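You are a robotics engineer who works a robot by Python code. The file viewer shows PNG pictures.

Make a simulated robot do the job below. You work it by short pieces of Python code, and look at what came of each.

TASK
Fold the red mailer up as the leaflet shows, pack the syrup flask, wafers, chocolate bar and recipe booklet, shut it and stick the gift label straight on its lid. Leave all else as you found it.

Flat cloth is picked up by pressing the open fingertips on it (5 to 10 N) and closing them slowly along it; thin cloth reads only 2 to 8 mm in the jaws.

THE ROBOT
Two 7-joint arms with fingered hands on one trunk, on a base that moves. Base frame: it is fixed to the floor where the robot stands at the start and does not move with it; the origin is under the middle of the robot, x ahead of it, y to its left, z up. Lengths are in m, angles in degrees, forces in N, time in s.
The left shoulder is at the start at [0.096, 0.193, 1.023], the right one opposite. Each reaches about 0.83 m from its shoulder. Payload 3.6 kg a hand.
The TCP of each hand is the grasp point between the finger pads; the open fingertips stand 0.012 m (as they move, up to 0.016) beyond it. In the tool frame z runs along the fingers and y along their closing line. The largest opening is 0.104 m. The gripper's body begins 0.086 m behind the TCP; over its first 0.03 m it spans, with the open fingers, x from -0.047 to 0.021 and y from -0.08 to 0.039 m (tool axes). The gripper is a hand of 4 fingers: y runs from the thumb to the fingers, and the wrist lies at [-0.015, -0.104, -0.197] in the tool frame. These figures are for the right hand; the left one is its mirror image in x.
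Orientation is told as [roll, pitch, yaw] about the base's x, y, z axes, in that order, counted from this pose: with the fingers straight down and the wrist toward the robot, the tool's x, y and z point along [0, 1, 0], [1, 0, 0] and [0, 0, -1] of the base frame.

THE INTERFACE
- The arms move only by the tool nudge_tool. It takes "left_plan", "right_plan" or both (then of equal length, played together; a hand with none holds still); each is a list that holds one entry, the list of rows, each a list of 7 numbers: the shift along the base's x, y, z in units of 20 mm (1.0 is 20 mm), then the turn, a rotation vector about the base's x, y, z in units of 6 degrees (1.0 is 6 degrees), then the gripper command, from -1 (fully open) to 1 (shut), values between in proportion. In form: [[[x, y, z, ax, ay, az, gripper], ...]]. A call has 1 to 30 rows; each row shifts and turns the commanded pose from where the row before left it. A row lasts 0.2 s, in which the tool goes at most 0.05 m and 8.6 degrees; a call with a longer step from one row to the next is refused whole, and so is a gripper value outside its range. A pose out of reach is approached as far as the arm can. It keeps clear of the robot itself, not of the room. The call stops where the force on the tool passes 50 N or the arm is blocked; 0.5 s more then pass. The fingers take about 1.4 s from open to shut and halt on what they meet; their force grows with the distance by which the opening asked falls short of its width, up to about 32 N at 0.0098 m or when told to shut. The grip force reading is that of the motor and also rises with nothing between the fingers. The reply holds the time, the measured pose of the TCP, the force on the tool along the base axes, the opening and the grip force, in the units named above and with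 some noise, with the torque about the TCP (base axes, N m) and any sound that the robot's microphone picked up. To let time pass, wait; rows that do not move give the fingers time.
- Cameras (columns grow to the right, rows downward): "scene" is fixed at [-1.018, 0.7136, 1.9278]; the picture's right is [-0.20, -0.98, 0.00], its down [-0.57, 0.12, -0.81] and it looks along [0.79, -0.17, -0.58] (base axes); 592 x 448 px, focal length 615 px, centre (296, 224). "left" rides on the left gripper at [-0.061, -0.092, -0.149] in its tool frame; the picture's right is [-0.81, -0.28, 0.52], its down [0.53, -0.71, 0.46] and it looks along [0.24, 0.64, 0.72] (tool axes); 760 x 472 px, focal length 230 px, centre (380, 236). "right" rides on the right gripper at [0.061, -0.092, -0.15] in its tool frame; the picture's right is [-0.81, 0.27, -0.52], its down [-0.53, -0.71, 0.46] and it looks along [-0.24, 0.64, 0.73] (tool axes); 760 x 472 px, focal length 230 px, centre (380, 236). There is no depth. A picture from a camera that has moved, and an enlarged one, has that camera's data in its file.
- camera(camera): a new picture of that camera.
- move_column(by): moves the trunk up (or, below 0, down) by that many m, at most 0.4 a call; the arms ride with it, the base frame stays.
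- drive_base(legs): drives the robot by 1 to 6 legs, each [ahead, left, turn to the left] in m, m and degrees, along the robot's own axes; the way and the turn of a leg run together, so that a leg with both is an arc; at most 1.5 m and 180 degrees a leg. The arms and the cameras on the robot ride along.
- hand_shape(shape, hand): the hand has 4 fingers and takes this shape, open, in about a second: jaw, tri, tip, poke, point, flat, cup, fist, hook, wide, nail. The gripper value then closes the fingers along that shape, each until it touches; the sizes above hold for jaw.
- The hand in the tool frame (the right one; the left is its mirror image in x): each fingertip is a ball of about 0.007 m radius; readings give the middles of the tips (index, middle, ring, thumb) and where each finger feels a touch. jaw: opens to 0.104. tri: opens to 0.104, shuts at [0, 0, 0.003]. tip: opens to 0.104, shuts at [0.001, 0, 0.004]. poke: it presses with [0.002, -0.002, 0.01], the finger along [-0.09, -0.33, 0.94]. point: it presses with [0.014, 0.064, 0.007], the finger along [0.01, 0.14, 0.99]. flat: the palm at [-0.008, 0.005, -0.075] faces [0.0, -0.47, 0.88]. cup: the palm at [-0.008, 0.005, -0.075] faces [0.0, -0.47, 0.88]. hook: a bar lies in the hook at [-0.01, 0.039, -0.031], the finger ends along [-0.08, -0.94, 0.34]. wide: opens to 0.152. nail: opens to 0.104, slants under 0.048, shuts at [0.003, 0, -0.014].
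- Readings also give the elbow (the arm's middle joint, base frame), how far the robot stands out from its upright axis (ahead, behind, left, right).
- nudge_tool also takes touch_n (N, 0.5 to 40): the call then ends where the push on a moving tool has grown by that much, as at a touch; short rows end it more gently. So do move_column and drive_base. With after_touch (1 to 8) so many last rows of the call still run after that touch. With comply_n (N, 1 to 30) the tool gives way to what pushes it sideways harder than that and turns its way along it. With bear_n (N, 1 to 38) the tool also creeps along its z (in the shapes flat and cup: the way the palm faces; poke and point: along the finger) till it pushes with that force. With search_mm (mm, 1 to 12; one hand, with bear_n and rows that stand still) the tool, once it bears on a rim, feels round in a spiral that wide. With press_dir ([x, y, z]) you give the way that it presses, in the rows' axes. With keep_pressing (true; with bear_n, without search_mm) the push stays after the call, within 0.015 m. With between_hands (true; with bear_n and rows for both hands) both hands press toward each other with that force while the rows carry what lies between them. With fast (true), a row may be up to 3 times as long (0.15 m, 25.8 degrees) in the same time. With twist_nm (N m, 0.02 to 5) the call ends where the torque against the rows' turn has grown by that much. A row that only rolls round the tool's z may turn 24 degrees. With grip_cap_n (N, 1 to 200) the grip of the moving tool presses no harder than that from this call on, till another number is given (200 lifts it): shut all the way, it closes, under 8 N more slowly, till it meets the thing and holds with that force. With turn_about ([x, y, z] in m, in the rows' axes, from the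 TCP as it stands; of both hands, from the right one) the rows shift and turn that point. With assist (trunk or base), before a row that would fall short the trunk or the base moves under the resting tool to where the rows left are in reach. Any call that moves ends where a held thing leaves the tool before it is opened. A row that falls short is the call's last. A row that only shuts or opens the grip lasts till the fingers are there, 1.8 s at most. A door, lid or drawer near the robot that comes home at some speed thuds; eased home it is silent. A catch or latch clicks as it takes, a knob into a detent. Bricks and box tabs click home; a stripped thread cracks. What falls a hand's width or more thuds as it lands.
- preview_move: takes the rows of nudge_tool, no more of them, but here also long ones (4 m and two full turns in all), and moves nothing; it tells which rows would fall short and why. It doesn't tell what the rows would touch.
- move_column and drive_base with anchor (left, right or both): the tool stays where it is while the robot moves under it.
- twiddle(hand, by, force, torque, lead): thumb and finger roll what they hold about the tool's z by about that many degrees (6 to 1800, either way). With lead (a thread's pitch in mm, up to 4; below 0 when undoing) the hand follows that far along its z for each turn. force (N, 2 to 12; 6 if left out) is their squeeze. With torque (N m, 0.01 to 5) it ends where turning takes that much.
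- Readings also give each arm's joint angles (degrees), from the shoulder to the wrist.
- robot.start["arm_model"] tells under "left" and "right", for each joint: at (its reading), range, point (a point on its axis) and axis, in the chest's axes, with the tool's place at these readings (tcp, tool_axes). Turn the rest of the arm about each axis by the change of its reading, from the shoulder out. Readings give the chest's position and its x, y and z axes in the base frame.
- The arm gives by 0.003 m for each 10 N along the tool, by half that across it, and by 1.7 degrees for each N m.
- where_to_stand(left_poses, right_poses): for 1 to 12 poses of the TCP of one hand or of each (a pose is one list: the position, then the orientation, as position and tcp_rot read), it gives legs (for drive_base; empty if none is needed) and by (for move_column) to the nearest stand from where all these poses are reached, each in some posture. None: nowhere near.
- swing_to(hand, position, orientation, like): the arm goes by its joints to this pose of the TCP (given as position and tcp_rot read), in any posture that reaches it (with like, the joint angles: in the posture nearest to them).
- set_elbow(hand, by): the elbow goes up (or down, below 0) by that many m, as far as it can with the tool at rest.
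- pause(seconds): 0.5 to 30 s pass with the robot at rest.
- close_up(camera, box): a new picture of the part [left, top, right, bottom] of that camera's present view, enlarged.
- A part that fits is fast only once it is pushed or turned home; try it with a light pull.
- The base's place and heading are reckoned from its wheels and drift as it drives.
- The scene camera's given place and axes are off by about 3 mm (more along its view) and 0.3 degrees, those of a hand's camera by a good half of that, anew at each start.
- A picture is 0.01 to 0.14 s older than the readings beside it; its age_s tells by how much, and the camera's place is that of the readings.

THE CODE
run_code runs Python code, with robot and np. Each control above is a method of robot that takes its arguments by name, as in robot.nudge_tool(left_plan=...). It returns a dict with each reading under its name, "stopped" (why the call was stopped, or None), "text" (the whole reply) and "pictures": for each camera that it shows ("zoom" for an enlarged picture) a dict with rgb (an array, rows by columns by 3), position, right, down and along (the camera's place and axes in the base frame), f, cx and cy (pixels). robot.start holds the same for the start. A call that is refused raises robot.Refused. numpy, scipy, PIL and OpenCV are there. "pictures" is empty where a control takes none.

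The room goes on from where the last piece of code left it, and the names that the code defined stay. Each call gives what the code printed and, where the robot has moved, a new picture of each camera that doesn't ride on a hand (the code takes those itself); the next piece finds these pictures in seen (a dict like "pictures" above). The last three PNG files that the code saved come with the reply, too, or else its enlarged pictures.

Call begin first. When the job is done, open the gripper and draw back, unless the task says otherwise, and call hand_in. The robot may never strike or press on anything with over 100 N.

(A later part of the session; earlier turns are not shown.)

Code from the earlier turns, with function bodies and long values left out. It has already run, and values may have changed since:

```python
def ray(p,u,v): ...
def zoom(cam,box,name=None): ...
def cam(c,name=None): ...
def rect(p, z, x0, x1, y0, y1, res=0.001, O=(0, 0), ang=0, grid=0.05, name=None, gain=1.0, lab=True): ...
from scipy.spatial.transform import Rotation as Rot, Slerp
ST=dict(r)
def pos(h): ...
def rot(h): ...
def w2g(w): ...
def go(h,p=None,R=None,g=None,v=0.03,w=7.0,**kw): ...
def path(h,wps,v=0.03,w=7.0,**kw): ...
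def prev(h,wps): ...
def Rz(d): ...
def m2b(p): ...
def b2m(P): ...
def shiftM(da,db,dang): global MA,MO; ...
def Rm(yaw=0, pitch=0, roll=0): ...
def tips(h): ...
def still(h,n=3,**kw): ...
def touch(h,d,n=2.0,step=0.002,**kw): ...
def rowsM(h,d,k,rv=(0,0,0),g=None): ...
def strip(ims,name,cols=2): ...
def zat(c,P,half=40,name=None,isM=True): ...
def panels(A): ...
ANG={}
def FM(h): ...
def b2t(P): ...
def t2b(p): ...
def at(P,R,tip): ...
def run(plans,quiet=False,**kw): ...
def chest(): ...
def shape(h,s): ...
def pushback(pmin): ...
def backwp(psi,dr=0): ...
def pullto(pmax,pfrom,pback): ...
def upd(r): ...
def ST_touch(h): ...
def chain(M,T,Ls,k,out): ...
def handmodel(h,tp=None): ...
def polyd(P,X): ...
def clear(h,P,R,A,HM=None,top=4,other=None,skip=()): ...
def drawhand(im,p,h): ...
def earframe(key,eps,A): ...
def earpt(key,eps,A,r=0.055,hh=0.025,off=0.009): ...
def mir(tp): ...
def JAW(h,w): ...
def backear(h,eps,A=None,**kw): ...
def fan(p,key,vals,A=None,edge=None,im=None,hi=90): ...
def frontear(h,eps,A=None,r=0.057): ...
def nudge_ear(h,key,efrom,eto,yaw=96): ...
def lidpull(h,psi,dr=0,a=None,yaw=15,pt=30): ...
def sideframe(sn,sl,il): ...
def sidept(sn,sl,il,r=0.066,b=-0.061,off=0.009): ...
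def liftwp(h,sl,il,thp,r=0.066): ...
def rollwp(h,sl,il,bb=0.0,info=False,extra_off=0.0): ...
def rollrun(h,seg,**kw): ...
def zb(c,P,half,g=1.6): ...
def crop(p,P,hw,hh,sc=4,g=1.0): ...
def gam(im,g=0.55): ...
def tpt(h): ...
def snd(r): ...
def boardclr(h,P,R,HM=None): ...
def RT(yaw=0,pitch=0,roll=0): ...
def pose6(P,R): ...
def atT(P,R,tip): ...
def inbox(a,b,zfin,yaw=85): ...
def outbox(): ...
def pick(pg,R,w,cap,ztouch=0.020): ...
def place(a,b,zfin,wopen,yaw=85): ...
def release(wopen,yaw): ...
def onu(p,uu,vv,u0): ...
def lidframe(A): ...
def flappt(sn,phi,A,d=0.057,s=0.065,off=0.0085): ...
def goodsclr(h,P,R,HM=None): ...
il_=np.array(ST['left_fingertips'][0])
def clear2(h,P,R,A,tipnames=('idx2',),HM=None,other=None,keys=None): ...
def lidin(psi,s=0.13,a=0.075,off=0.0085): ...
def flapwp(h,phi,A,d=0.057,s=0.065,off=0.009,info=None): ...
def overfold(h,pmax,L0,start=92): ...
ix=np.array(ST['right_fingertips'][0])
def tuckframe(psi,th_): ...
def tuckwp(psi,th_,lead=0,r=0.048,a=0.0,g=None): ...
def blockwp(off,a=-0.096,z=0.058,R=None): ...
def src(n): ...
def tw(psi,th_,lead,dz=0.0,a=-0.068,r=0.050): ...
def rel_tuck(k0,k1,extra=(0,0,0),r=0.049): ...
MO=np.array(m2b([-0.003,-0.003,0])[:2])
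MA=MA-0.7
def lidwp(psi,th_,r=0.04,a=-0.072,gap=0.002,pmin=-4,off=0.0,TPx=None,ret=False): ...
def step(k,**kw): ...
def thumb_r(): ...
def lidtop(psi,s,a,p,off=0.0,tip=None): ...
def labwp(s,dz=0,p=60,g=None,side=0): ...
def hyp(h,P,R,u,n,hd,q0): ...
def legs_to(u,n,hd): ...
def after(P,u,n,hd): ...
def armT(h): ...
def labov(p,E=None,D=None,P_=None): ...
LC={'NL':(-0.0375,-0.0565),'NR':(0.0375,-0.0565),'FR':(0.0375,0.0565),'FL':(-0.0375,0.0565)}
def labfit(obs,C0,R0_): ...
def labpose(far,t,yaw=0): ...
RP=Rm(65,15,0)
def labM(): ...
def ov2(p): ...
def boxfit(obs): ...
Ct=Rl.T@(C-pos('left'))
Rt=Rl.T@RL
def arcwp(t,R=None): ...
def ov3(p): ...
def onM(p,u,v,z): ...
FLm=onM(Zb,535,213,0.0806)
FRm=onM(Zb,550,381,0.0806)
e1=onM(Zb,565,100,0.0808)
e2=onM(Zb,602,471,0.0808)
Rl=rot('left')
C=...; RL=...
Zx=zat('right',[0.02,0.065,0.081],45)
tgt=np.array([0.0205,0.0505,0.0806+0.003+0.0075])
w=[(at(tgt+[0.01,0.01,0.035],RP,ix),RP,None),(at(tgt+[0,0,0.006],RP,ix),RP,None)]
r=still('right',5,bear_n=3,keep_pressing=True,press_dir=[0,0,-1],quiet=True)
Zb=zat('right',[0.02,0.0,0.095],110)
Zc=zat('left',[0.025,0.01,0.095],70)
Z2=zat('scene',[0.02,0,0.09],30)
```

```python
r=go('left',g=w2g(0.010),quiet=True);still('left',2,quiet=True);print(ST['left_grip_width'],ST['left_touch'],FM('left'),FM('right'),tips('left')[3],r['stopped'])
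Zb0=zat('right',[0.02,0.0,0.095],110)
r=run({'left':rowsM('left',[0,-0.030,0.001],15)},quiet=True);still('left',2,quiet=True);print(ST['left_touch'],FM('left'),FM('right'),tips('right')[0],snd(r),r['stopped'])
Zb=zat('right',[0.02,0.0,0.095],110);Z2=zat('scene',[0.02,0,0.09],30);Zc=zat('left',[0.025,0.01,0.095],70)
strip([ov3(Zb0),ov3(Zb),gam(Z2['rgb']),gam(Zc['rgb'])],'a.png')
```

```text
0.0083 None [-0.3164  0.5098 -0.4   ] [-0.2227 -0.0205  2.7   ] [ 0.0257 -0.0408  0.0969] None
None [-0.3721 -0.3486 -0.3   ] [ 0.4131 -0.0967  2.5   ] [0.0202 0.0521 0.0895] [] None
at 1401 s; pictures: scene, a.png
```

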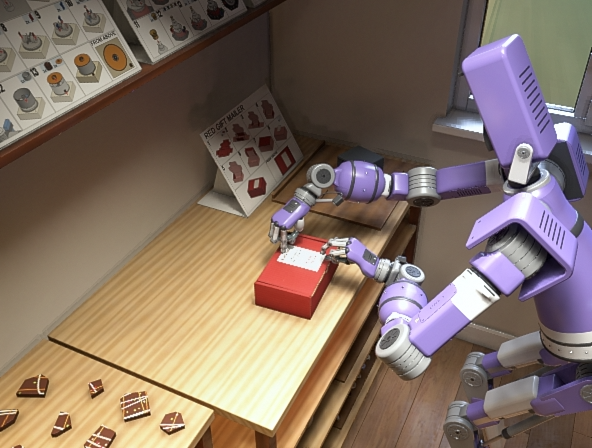

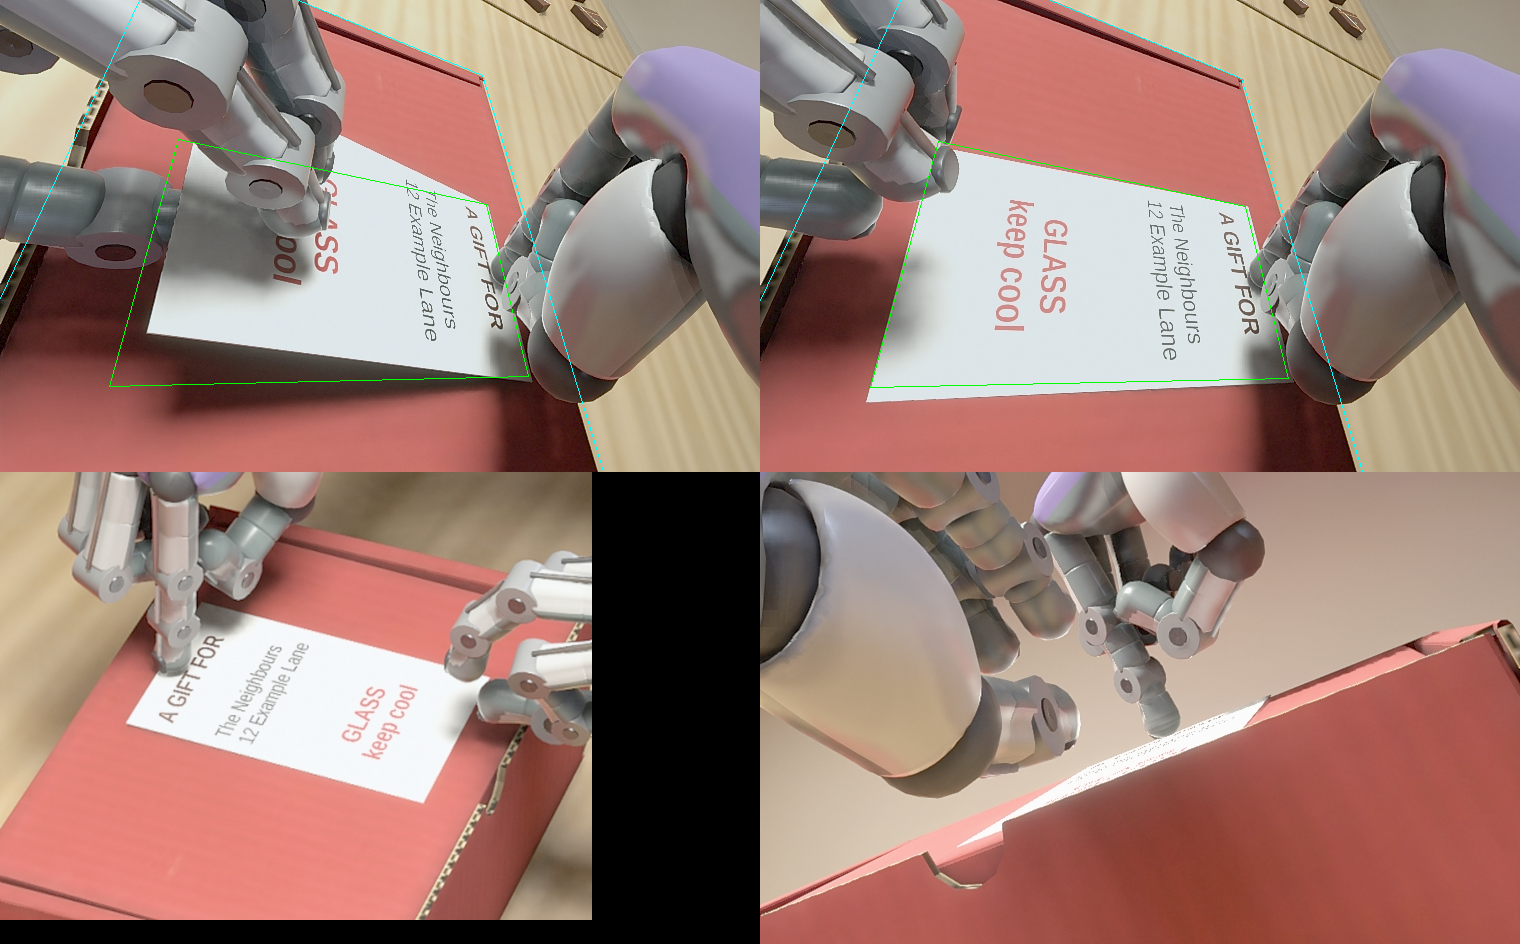

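```python
run({'left':rowsM('left',[-0.02,-0.03,0.05],5)},quiet=True)
wp=[(m2b([-0.16,-0.08,0.17]),Rm(-25,45),w2g(0.06))];r=prev('left',wp)
path('left',wp,v=0.02,quiet=True);armT('left')
r=still('right',6,bear_n=7,press_dir=[0,0,-1],quiet=True);print(tips('right')[0],tpt('right'),FM('right'),snd(r))
def lidz(b): return 0.0803-(0.0572-b)*0.0265
def dab(a,b,N=8,hold_rows=6):
    go('right',pos('right')+np.array([0,0,0.012]),v=0.006,quiet=True)
    go('right',at([a,b,lidz(b)+0.0078+0.010],RP,ix),RP,v=0.015,quiet=True)
    go('right',at([a,b,lidz(b)+0.0078+0.003],RP,ix),RP,v=0.004,quiet=True)
    r=still('right',hold_rows+4,bear_n=N,press_dir=[0,0,-1],quiet=True)
    print((a,b),tips('right')[0],tpt('right'),FM('right').round(1),snd(r),r['stopped'])
dab(0.02,0.0)
Zb=zat('right',[0.02,0.0,0.085],130);Z2=zat('scene',[0.02,0,0.09],30);Zc=zat('left',[0.02,0.0,0.08],60)
strip([ov3(Zb),gam(Z2['rgb']),gam(Zc['rgb'])],'a.png')
```

```text
every row is in reach
left fingertips at the last pose, as now bent (base frame): [[0.053, 0.469, 0.976], [0.043, 0.483, 0.977], [-0.013, 0.467, 1.005], [0.032, 0.468, 0.959]]
left elbow [-0.471 -0.029  0.346] wrist [-0.338  0.204  0.238] tcp [-0.2513  0.3993  0.1702] [78.1, 95.0, -72.0, 128.2, 129.2, 19.7, -48.0]
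[0.0186 0.0515 0.0853] [array([0.0133, 0.0523, 0.0799]), None, None, None] [ 1.8428 -0.504   7.1   ] []
(0.02, 0.0) [ 0.0193 -0.0005  0.0859] [array([ 0.0126, -0.0006,  0.0807]), None, None, None] [1.2 0.6 8.5] [] None
at 1412 s; pictures: scene, a.png
```

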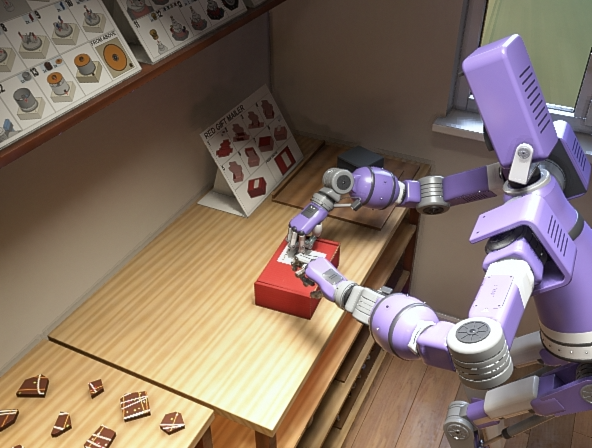

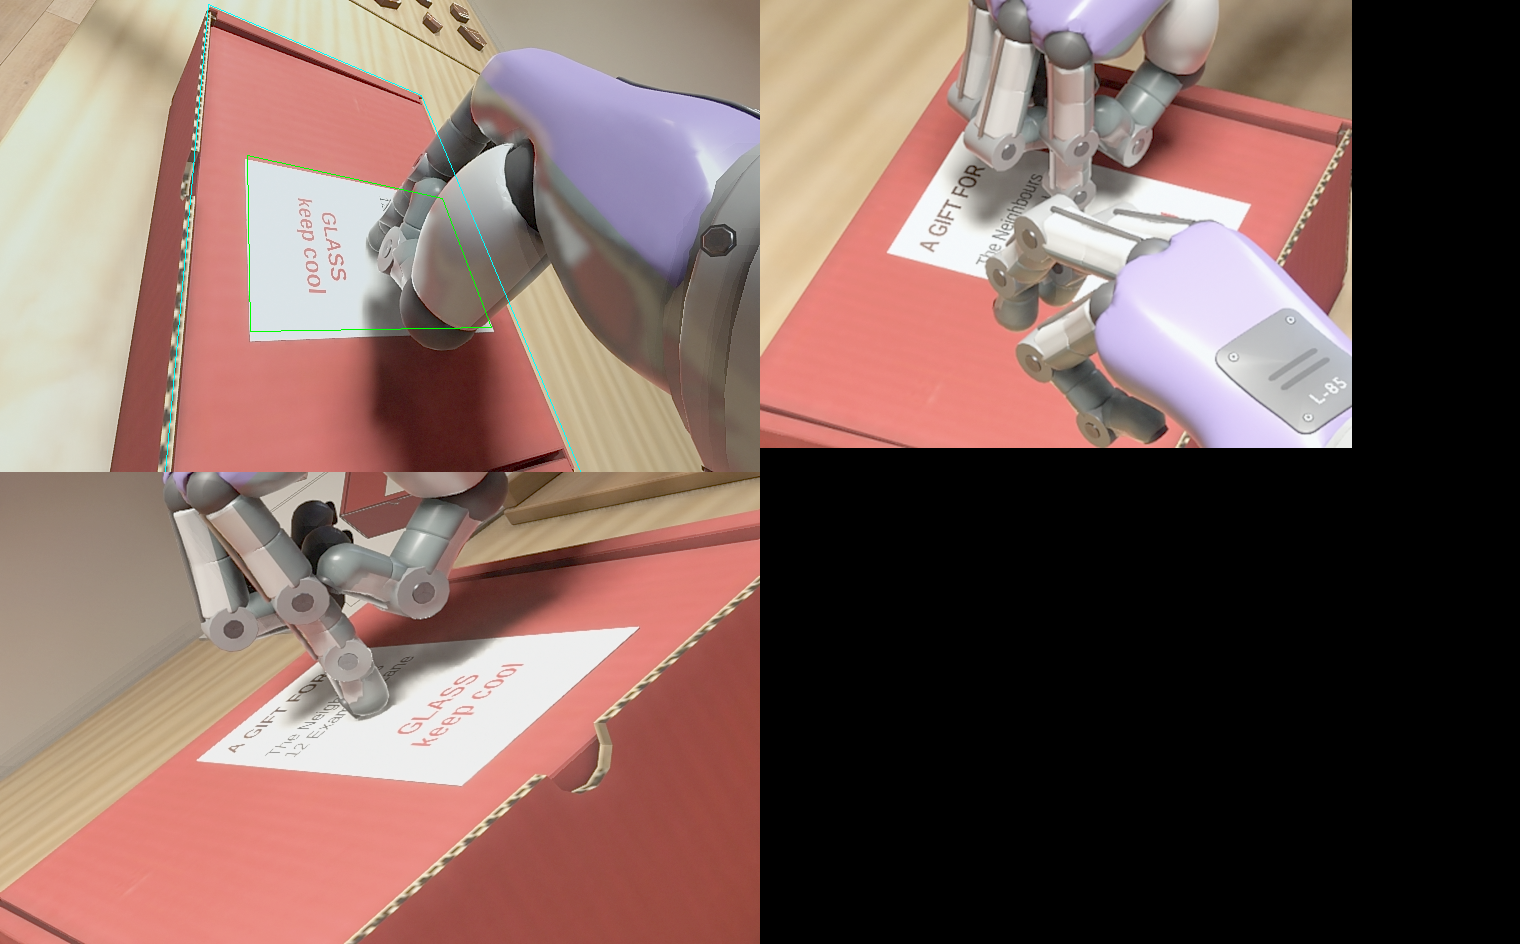

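```python
for a,b in [(0.021,-0.043),(0.048,-0.045),(0.048,0.0),(0.048,0.046),(0.021,0.028),(-0.006,0.046),(-0.006,0.0),(-0.006,-0.045),(0.021,-0.02)]:
    dab(a,b,8,5)
go('right',pos('right')+np.array([0,0,0.03]),v=0.008,quiet=True)
wp=[(m2b([0.0,0.06,0.22]),Rm(20,0),None)];r=prev('right',wp);path('right',wp,v=0.02,quiet=True)
Zb=zat('right',[0.0,0.0,0.08],110);Z2=zat('scene',[0.0,0,0.07],40);Zc=zat('left',[0.02,0.0,0.08],60)
strip([ov3(Zb),rect(Zb,0.879,-0.14,0.14,-0.09,0.09,0.0004,O=MO,ang=MA),gam(Z2['rgb']),gam(Zc['rgb'])],'a.png')
```

```text
(0.021, -0.043) [ 0.0222 -0.0429  0.0844] [array([ 0.0161, -0.043 ,  0.0769]), None, None, None] [-0.3 -0.3  8.5] [] None
(0.048, -0.045) [ 0.0487 -0.0439  0.0845] [array([ 0.0439, -0.0449,  0.0778]), None, None, None] [0.6 0.6 7.4] [] None
(0.048, 0.0) [0.0503 0.0004 0.0872] [array([ 0.0446, -0.0015,  0.0805]), None, None, None] [1.1 1.5 8.6] [] None
(0.048, 0.046) [0.0458 0.0462 0.0867] [array([0.0398, 0.0454, 0.0794]), None, None, None] [-0.3 -2.   7.7] [] None
(0.021, 0.028) [0.0205 0.0269 0.0866] [array([0.0153, 0.0262, 0.0804]), None, None, None] [ 2.  -0.3  9.1] [] None
(-0.006, 0.046) [-0.008   0.0468  0.0864] [array([-0.0145,  0.0458,  0.0796]), None, None, None] [ 0.4 -1.   8.6] [] None
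(-0.006, 0.0) [-0.0054  0.0012  0.0848] [array([-0.0114, -0.0001,  0.0785]), None, None, None] [ 1.6 -1.4  7.5] [] None
(-0.006, -0.045) [-0.0085 -0.0455  0.0842] [array([-0.0127, -0.0462,  0.0771]), None, None, None] [0.2 0.5 9.3] [] None
(0.021, -0.02) [ 0.0245 -0.0229  0.0855] [array([ 0.0181, -0.0226,  0.0785]), None, None, None] [ 0.7 -1.7  8.1] [] None
every row is in reach
right fingertips at the last pose, as now bent (base frame): [[0.245, 0.505, 1.017], [0.255, 0.499, 1.066], [0.27, 0.493, 1.074], [0.241, 0.504, 1.06]]
at 1459 s; pictures: scene, a.png
```

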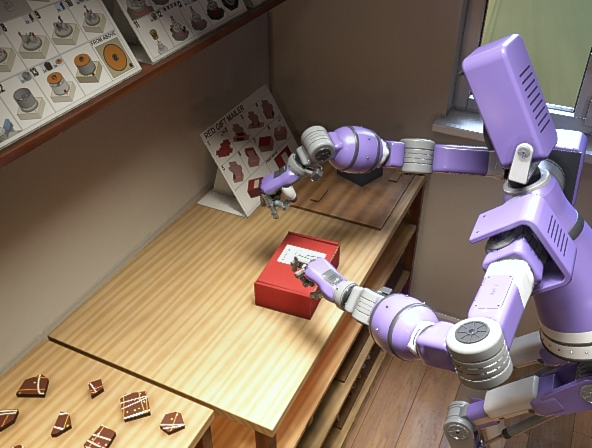

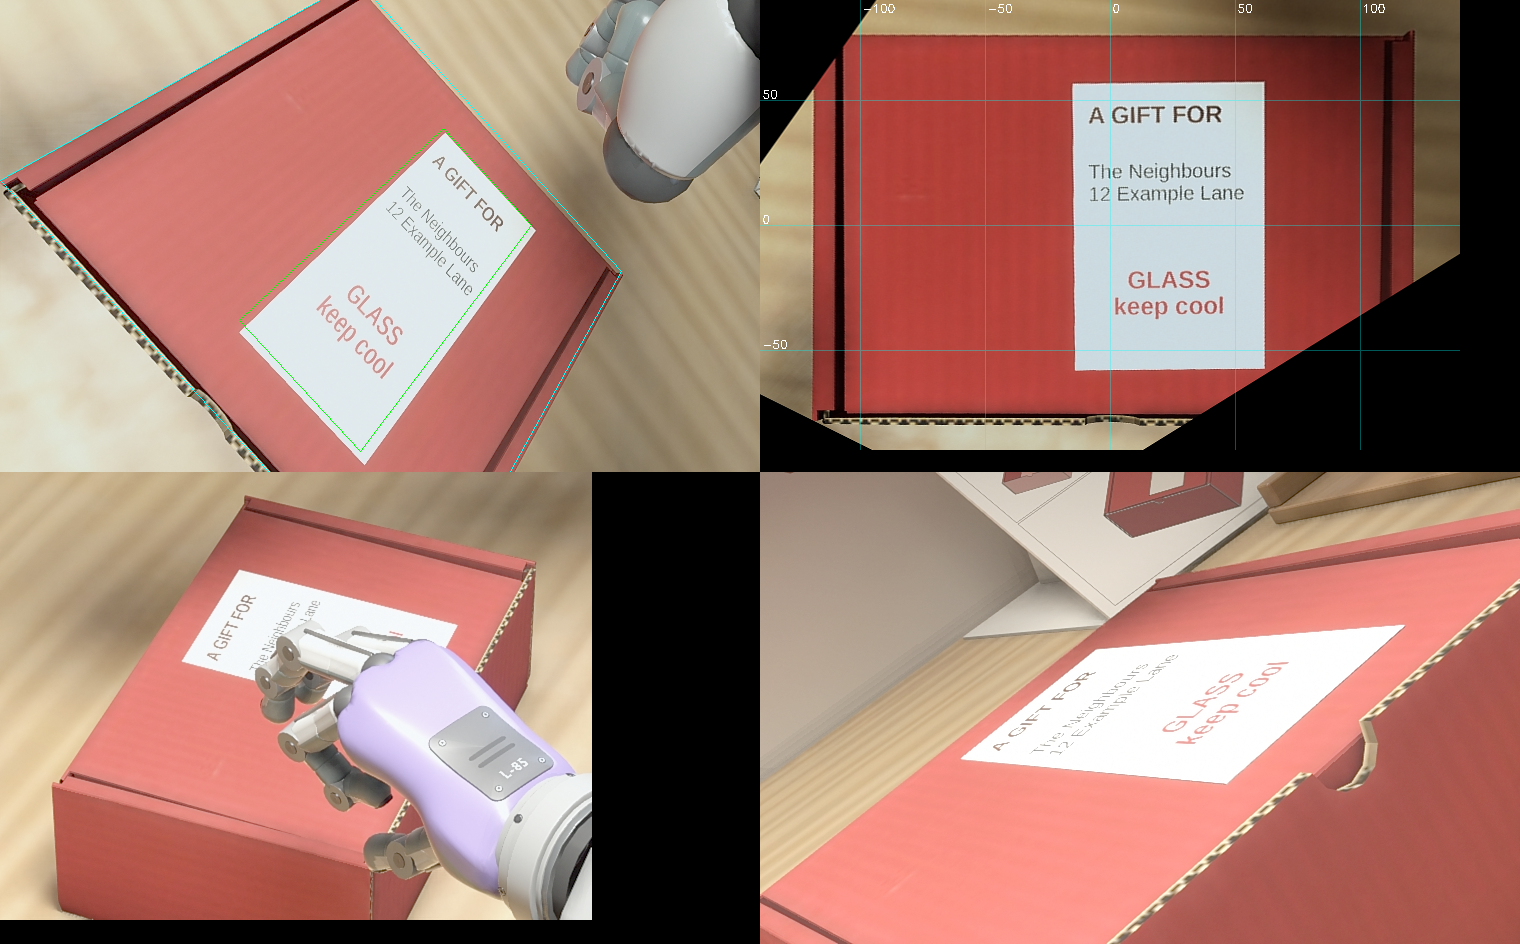

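```python
shape('left','poke')
RH=Rm(-20,10,0);hp=np.array([-0.088,-0.01,lidz(-0.01)+0.0078])
for a,b in[(-0.007,-0.048),(-0.007,0.0),(-0.007,0.048)]:
    print(clear('right',at([a,b,lidz(b)+0.0078],RP,ix),RP,ANG,top=3,other=('left',at(hp,RH,il_),RH,None)))
wp=[(at(hp+[-0.02,0,0.06],RH,il_),RH,None),(at(hp+[0,0,0.012],RH,il_),RH,None),(at(hp+[0,0,0.004],RH,il_),RH,None)]
r=prev('left',wp)
if 'short' not in r['text']:
    path('right',[(at([0.06,0.03,0.16],RP,ix),RP,None)],v=0.02,quiet=True)
    path('left',wp[:2],v=0.015,quiet=True);path('left',wp[2:],v=0.003,quiet=True)
    r=still('left',8,bear_n=12,keep_pressing=True,press_dir=[0,0,-1],quiet=True);print(tips('left')[0],FM('left'))
    path('right',[(at([0.045,0.03,lidz(0.03)+0.02],RP,ix),RP,None)],v=0.015,quiet=True)
    go('right',at([0.045,0.03,lidz(0.03)+0.011],RP,ix),RP,v=0.004,quiet=True)
    still('right',6,bear_n=5,press_dir=[0,0,-1],quiet=True)
    A0=zat('scene',[0.02,0,0.08],25);B0=zat('left',[0.02,0.0,0.08],90);p0=tips('right')[0]
    r=run({'right':rowsM('right',[0,-0.008,0],6)+rowsM('right',[0,0,0],2)},bear_n=5,press_dir=[0,0,-1],quiet=True);print(p0,tips('right')[0],FM('right'),FM('left'),r['stopped'])
    A1=zat('scene',[0.02,0,0.08],25);B1=zat('left',[0.02,0.0,0.08],90)
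    strip([gam(A0['rgb']),gam(A1['rgb']),ov3(B0),ov3(B1)],'a.png')
```

```text
[(1, 'lid', 'idx2'), (17, 'tuck', 'idx2'), (23, 'f', 'idx2')]
[(1, 'lid', 'idx2'), (31, 'OTHER palm', 'palm'), (55, 'tuck', 'thenar')]
[(1, 'lid', 'idx2'), (21, 'b', 'idx2'), (45, 'OTHER palm', 'palm')]
left hand would fall short: row 5 (row 5: joint 2, 5 at its end (1 is at the shoulder); short by 0.007 m and 3.0 degrees; another posture of the arm reaches the last pose; with assist the robot looks for a place from which the rows are in reach)
left fingertips at the last pose, as now bent (base frame): [[0.136, 0.491, 0.891], [0.119, 0.491, 0.939], [0.105, 0.501, 0.946], [0.13, 0.481, 0.933]]
at 1461 s; pictures: scene
```

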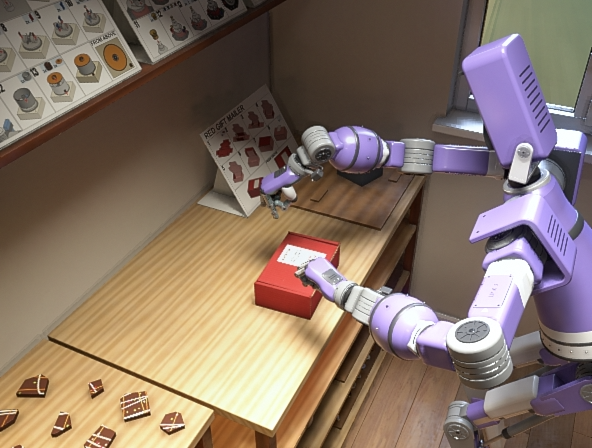

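```python
ok=False
for RH in(Rm(-30,30,0),Rm(-15,35,0),Rm(-45,25,0)):
    wp=[(at(hp+[-0.02,0,0.06],RH,il_),RH,None),(at(hp+[0,0,0.012],RH,il_),RH,None),(at(hp+[0,0,0.004],RH,il_),RH,None),(at(hp+[0,0,-0.005],RH,il_),RH,None)]
    r=prev('left',wp)
    print(clear2('left',at(hp,RH,il_),RH,ANG),[clear('right',at([-0.007,b,lidz(b)+0.0078],RP,ix),RP,ANG,top=1,skip=tuple(panels(ANG)),other=('left',at(hp,RH,il_),RH,None)) for b in(-0.048,0,0.048)])
    if 'short' not in r['text']: ok=True;break
if ok:
    path('right',[(at([0.06,0.03,0.16],RP,ix),RP,None)],v=0.02,quiet=True)
    path('left',wp[:2],v=0.015,quiet=True);path('left',wp[2:3],v=0.003,quiet=True)
    r=still('left',8,bear_n=12,keep_pressing=True,press_dir=[0,0,-1],quiet=True);print(tips('left')[0],FM('left'))
    path('right',[(at([0.045,0.03,lidz(0.03)+0.02],RP,ix),RP,None)],v=0.015,quiet=True)
    go('right',at([0.045,0.03,lidz(0.03)+0.011],RP,ix),RP,v=0.004,quiet=True)
    still('right',6,bear_n=5,press_dir=[0,0,-1],quiet=True)
    A0=zat('scene',[0.02,0,0.08],25);B0=zat('left',[0.02,0.0,0.08],90);p0=tips('right')[0]
    r=run({'right':rowsM('right',[0,-0.008,0],6)+rowsM('right',[0,0,0],2)},bear_n=5,press_dir=[0,0,-1],quiet=True);print(p0,tips('right')[0],FM('right'),FM('left'),r['stopped'])
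    A1=zat('scene',[0.02,0,0.08],25);B1=zat('left',[0.02,0.0,0.08],90)
    strip([gam(A0['rgb']),gam(A1['rgb']),ov3(B0),ov3(B1)],'a.png')
```

```text
every row is in reach
left fingertips at the last pose, as now bent (base frame): [[0.136, 0.491, 0.882], [0.105, 0.487, 0.922], [0.091, 0.498, 0.928], [0.115, 0.476, 0.918]]
(16, 'lid', 'idx1') [[(48, 'OTHER palm', 'palm')], [(47, 'OTHER palm', 'palm')], [(74, 'OTHER palm', 'palm')]]
[-0.0901 -0.0103  0.0837] [-3.9934 -2.4784 11.8   ]
[0.0438 0.0311 0.0866] [0.0442 0.0244 0.0873] [0.4513 1.9278 4.1   ] [-2.716 -0.744 12.2  ] None
at 1477 s; pictures: scene, a.png
```

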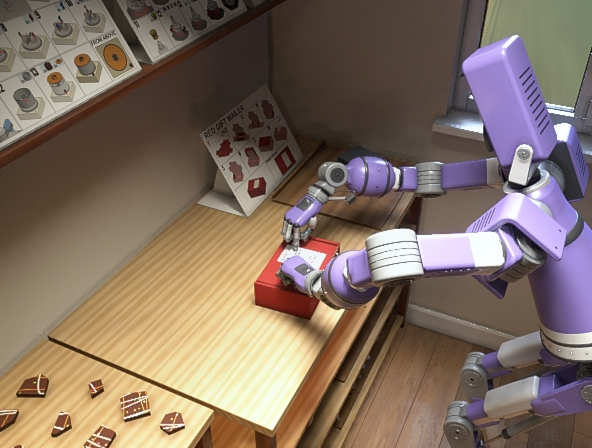

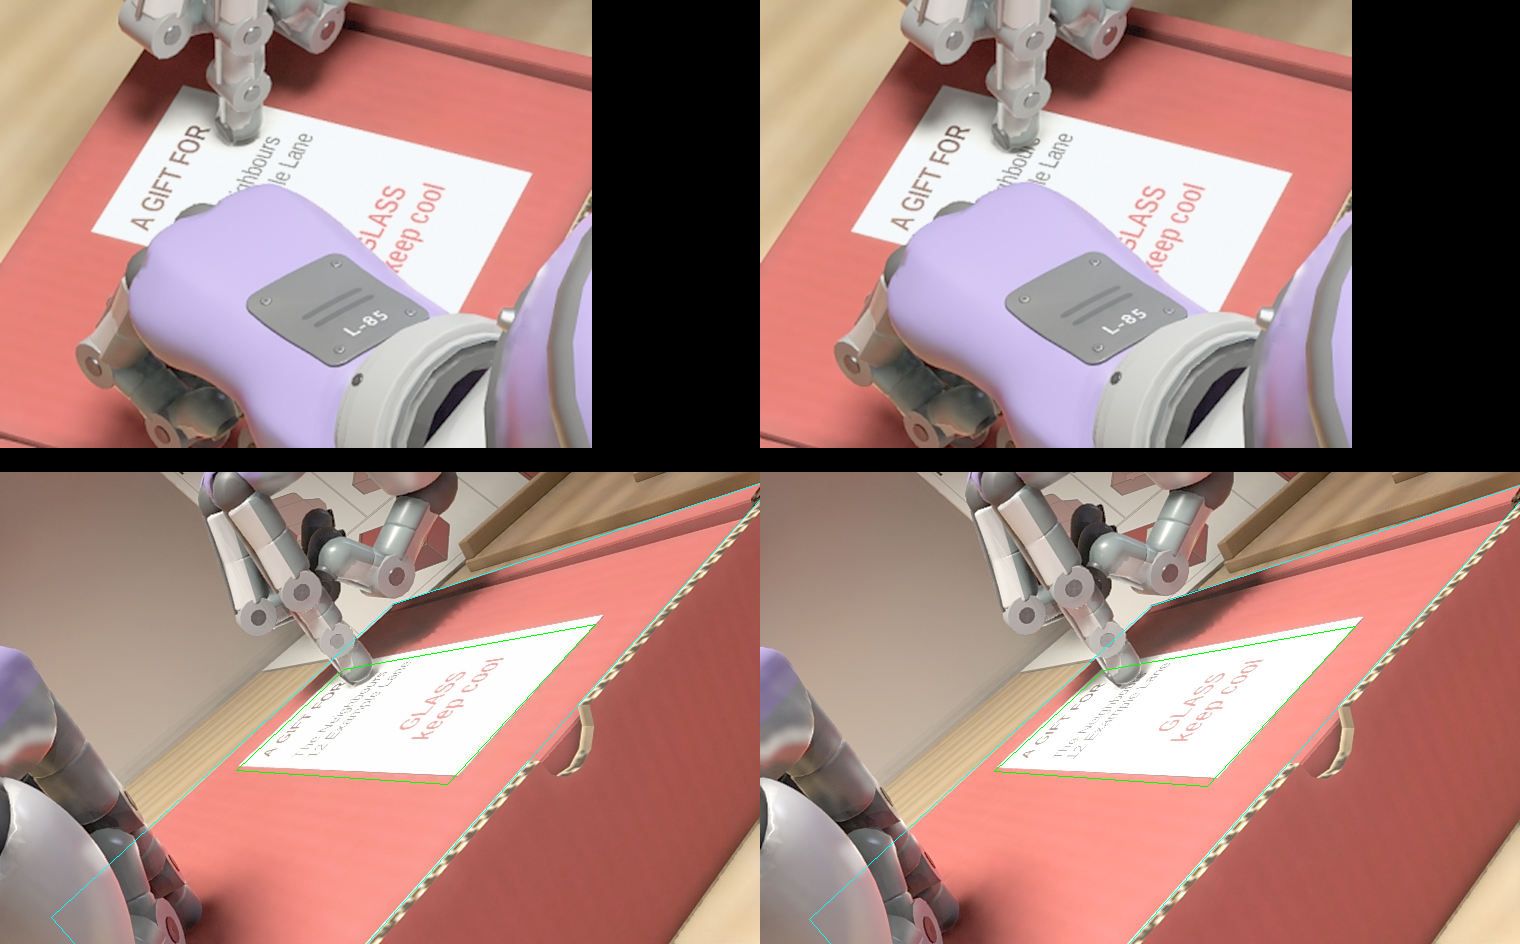

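```python
def rub(a,b):
    t=tips('right')[0];d=np.array([a-t[0],b-t[1],(lidz(b)-lidz(t[1]))]);k=max(2,int(np.ceil(np.linalg.norm(d)/0.006)))
    r=run({'right':rowsM('right',d,k)},bear_n=6,press_dir=[0,0,-1],quiet=True);print((a,b),tips('right')[0],FM('right').round(1),FM('left').round(1),r['stopped'],snd(r));return r
for a,b in [(0.052,0.047),(0.052,-0.048),(0.037,-0.048),(0.037,0.047),(0.022,0.047),(0.022,-0.048),(0.007,-0.048),(0.007,0.047),(-0.007,0.047),(-0.007,-0.048)]:
    r=rub(a,b)
    if r['stopped']: break
go('right',pos('right')+np.array([0,0,0.04]),v=0.008,quiet=True)
go('left',pos('left')+np.array([0,0,0.04]),v=0.008,quiet=True)
wl_=[(m2b([-0.24,-0.10,0.22]),Rm(-25,25),None)];wr_=[(m2b([-0.01,0.08,0.25]),Rm(15,0),None)]
prev('left',wl_);prev('right',wr_)
path('left',wl_,v=0.02,quiet=True);path('right',wr_,v=0.02,quiet=True)
upd(robot.pause(seconds=5))
Zb=zat('right',[0.0,0.0,0.08],125);Z2=zat('scene',[0.0,0,0.06],45);Zc=zat('left',[0.0,0.0,0.05],90)
strip([gam(Zb['rgb']),rect(Zb,0.879,-0.14,0.14,-0.09,0.09,0.0004,O=MO,ang=MA),gam(Z2['rgb']),gam(Zc['rgb'])],'a.png')
```

```text
(0.052, 0.047) [0.0536 0.0421 0.0874] [ 0.5 -2.3  5.6] [-2.4 -1.8 14.1] None []
(0.052, -0.048) [ 0.0507 -0.0431  0.0846] [2.6 0.8 6.4] [-1.2  0.4 11.7] None []
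(0.037, -0.048) [ 0.0365 -0.0486  0.0829] [1.2 0.7 4.7] [-0.1 -2.1 11.3] None []
(0.037, 0.047) [0.0349 0.0455 0.0885] [-1.2 -1.8  6.6] [-2.3 -0.9 13. ] None []
(0.022, 0.047) [0.0292 0.0455 0.087 ] [1.7 1.5 5.3] [-1.7  0.9 12.8] None []
(0.022, -0.048) [ 0.0197 -0.0489  0.0846] [0.9 2.2 5.9] [-2.6  0.5 13.4] None []
(0.007, -0.048) [ 0.0136 -0.0517  0.0848] [ 2.4 -0.6  5. ] [-2.2 -0.2 12.4] None []
(0.007, 0.047) [0.0037 0.0472 0.0871] [ 0.3 -1.5  5.3] [-3.4  0.9 12.1] None []
(-0.007, 0.047) [-0.0051  0.0466  0.0898] [2.4 1.3 6.6] [-2.5  1.2 13. ] None []
(-0.007, -0.048) [-0.0084 -0.046   0.0845] [0.9 1.5 5.5] [-2.6  0.3 11.4] None []
every row is in reach
left fingertips at the last pose, as now bent (base frame): [[-0.038, 0.495, 1.017], [-0.065, 0.491, 1.061], [-0.078, 0.501, 1.066], [-0.054, 0.48, 1.056]]
every row is in reach
right fingertips at the last pose, as now bent (base frame): [[0.247, 0.528, 1.048], [0.258, 0.52, 1.098], [0.272, 0.513, 1.106], [0.243, 0.526, 1.092]]
at 1514 s; pictures: scene, a.png
```

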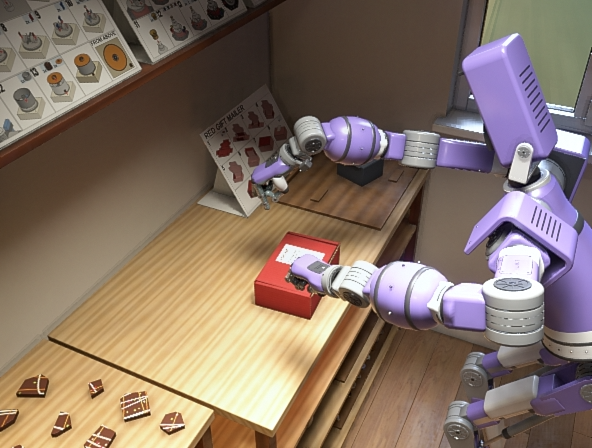

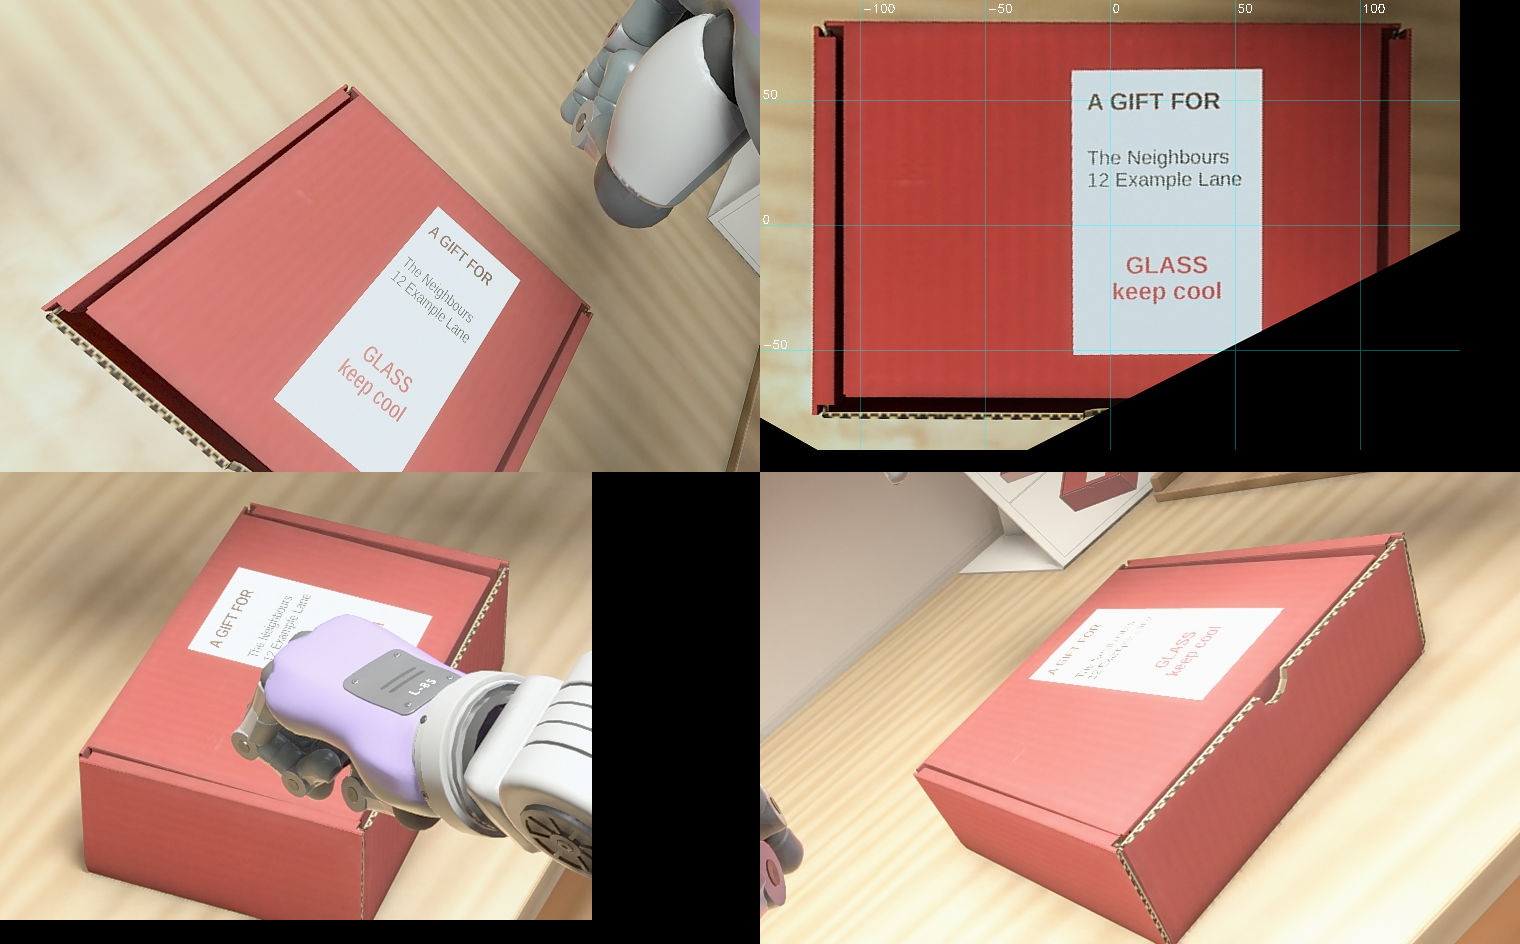

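```python
shiftM(0.0008,0.002,0)
RQ=Rm(30,15,0);q=np.array([-0.04,0.064,0.0805+0.0078])
wp=[(at(q+[0,0,0.05],RQ,ix),RQ,None),(at(q+[0,0,0.012],RQ,ix),RQ,None),(at(q+[0,0,0.003],RQ,ix),RQ,None)]
r=prev('right',wp)
if 'short' not in r['text']:
    path('right',wp[:2],v=0.015,quiet=True);path('right',wp[2:],v=0.003,quiet=True)
    still('right',8,bear_n=15,press_dir=[0,0,-1],quiet=True);print(tips('right')[0],FM('right'))
    for i in range(2):
        r=run({'right':rowsM('right',[0,-0.003,0],4)+rowsM('right',[0,0,0],2)},bear_n=15,press_dir=[0,0,-1],quiet=True);print(tips('right')[0],FM('right'),r['stopped'])
    run({'right':rowsM('right',[0,0,0.012],8)+rowsM('right',[0,0,0.03],3)},quiet=True)
    path('right',[(m2b([0.0,0.06,0.27]),Rm(15,0),None)],v=0.02,quiet=True)
    upd(robot.pause(seconds=5))
    Zb=zat('right',[0.0,0.0,0.08],125);Z2=zat('scene',[0.0,0,0.06],45);Zc=zat('left',[0.0,0.0,0.05],90)
    strip([gam(Zb['rgb']),rect(Zb,0.879,-0.14,0.14,-0.09,0.09,0.0004,O=MO,ang=MA),gam(Z2['rgb']),gam(Zc['rgb'])],'a.png')
```

```text
every row is in reach
right fingertips at the last pose, as now bent (base frame): [[0.217, 0.53, 0.894], [0.228, 0.512, 0.941], [0.244, 0.507, 0.948], [0.213, 0.516, 0.935]]
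[-0.04    0.0639  0.0877] [ 2.9444 -0.7619 14.8   ]
[-0.0417  0.0632  0.0871] [ 3.6856 -1.008  14.7   ] None
[-0.0417  0.0593  0.0863] [ 0.9318  3.0499 13.5   ] None
at 1534 s; pictures: scene, a.png
```

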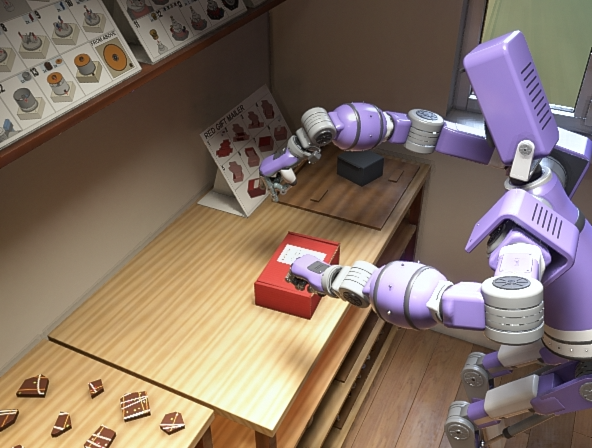

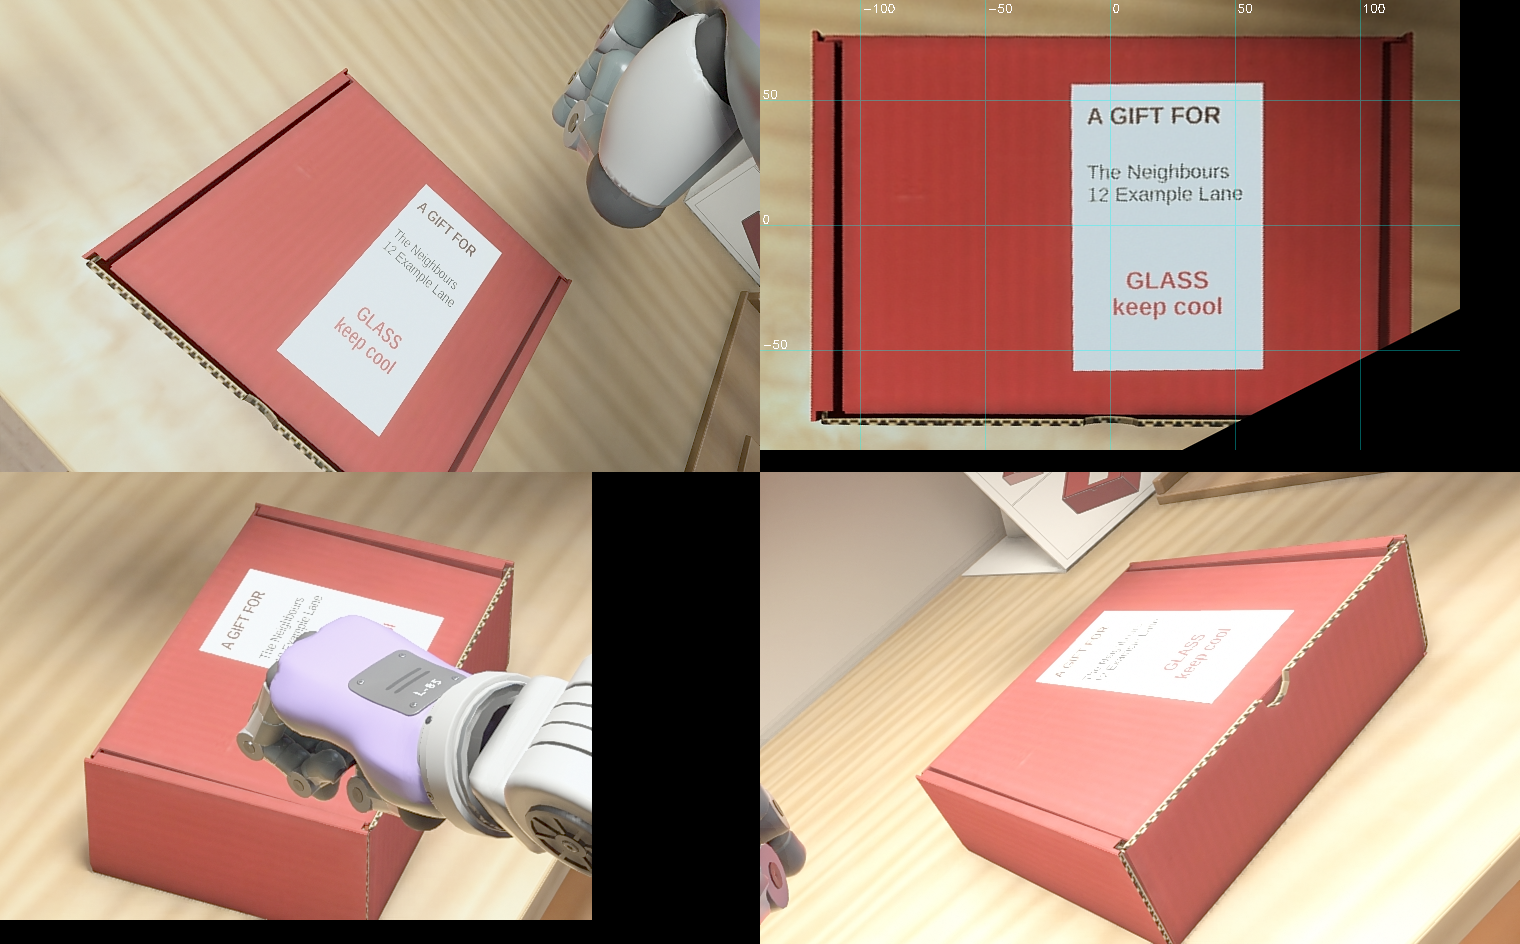

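```python
wr_=[(t2b([0.10,0.47,0.30]),RT(10,10),None)];r=prev('right',wr_)
if 'short' not in r['text']: path('right',wr_,v=0.02,quiet=True)
go('left',pos('left')+np.array([0,0,0.05]),quiet=True)
shape('right','jaw');shape('left','jaw');print(ST['stands out'])
r=upd(robot.drive_base(legs=[[-0.22,0.0,0.0]]));print(r['stopped'],snd(r),b2t(pos('left')),b2t(pos('right')),ST['left_grip_width'],ST['right_grip_width'])
r=upd(robot.pause(seconds=15));print(snd(r))
S=cam('scene');S0=robot.start['pictures']['scene']
Z2=zat('scene',[0.0,0,0.06],45);Z4=zoom('scene',[170,70,450,280])
strip([np.asarray(S0['rgb']),np.asarray(S['rgb']),gam(Z2['rgb']),gam(Z4['rgb'])],'a.png')
```

```text
every row is in reach
right fingertips at the last pose, as now bent (base frame): [[0.358, 0.316, 1.097], [0.364, 0.301, 1.146], [0.376, 0.289, 1.153], [0.351, 0.309, 1.14]]
[0.649, 0.268, 0.553, 0.428]
None [] [-0.3262  0.1566  0.2697] [0.1016 0.2512 0.3002] 0.0972 0.0975
[]
at 1557 s; pictures: scene, a.png
```

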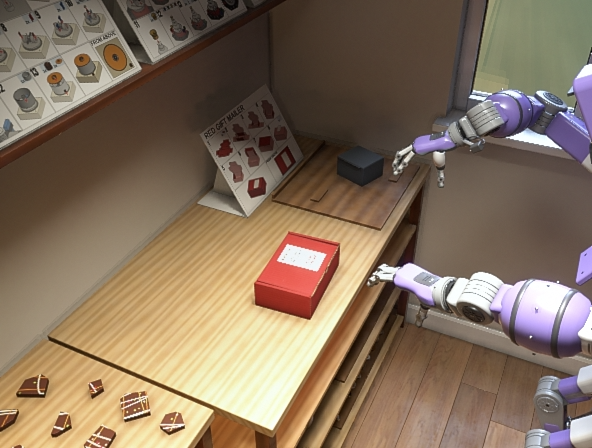

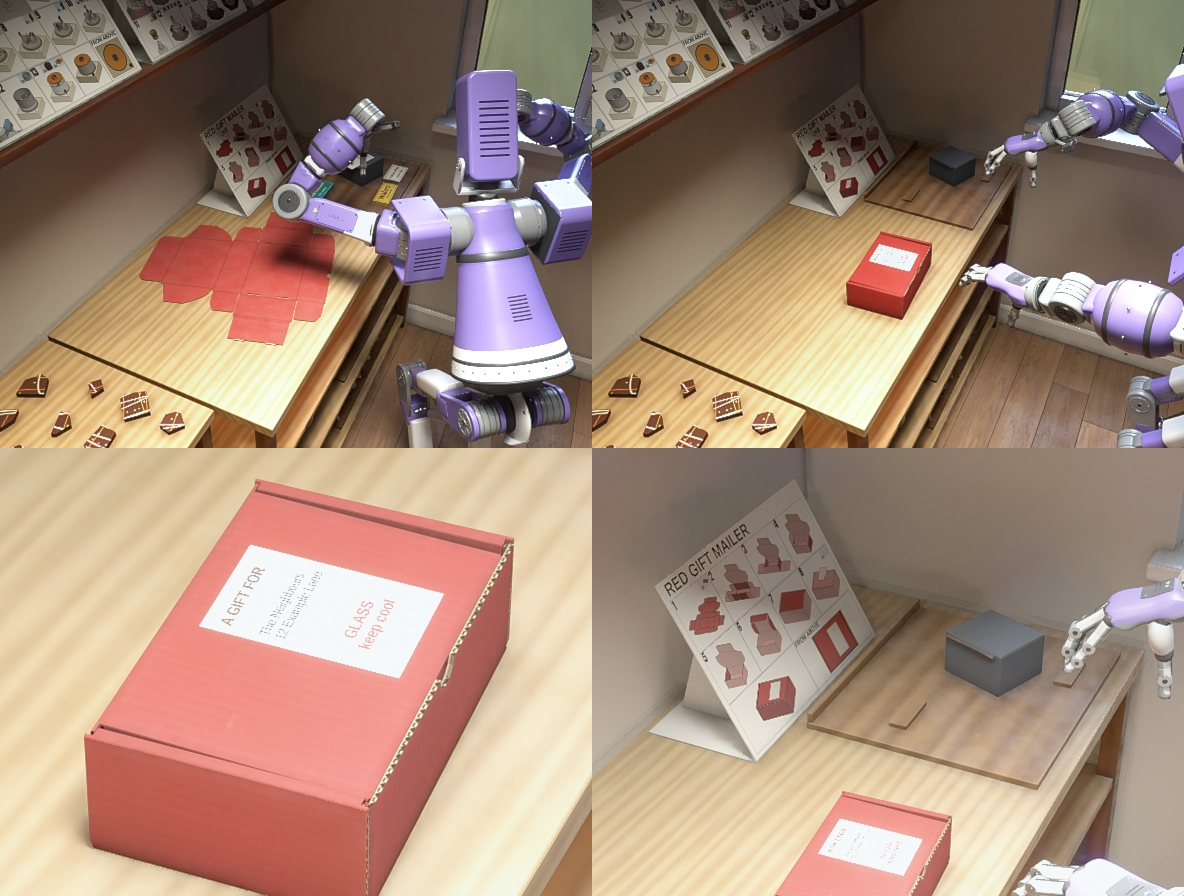

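Request:
hand_in()

```text
Handed in.
```

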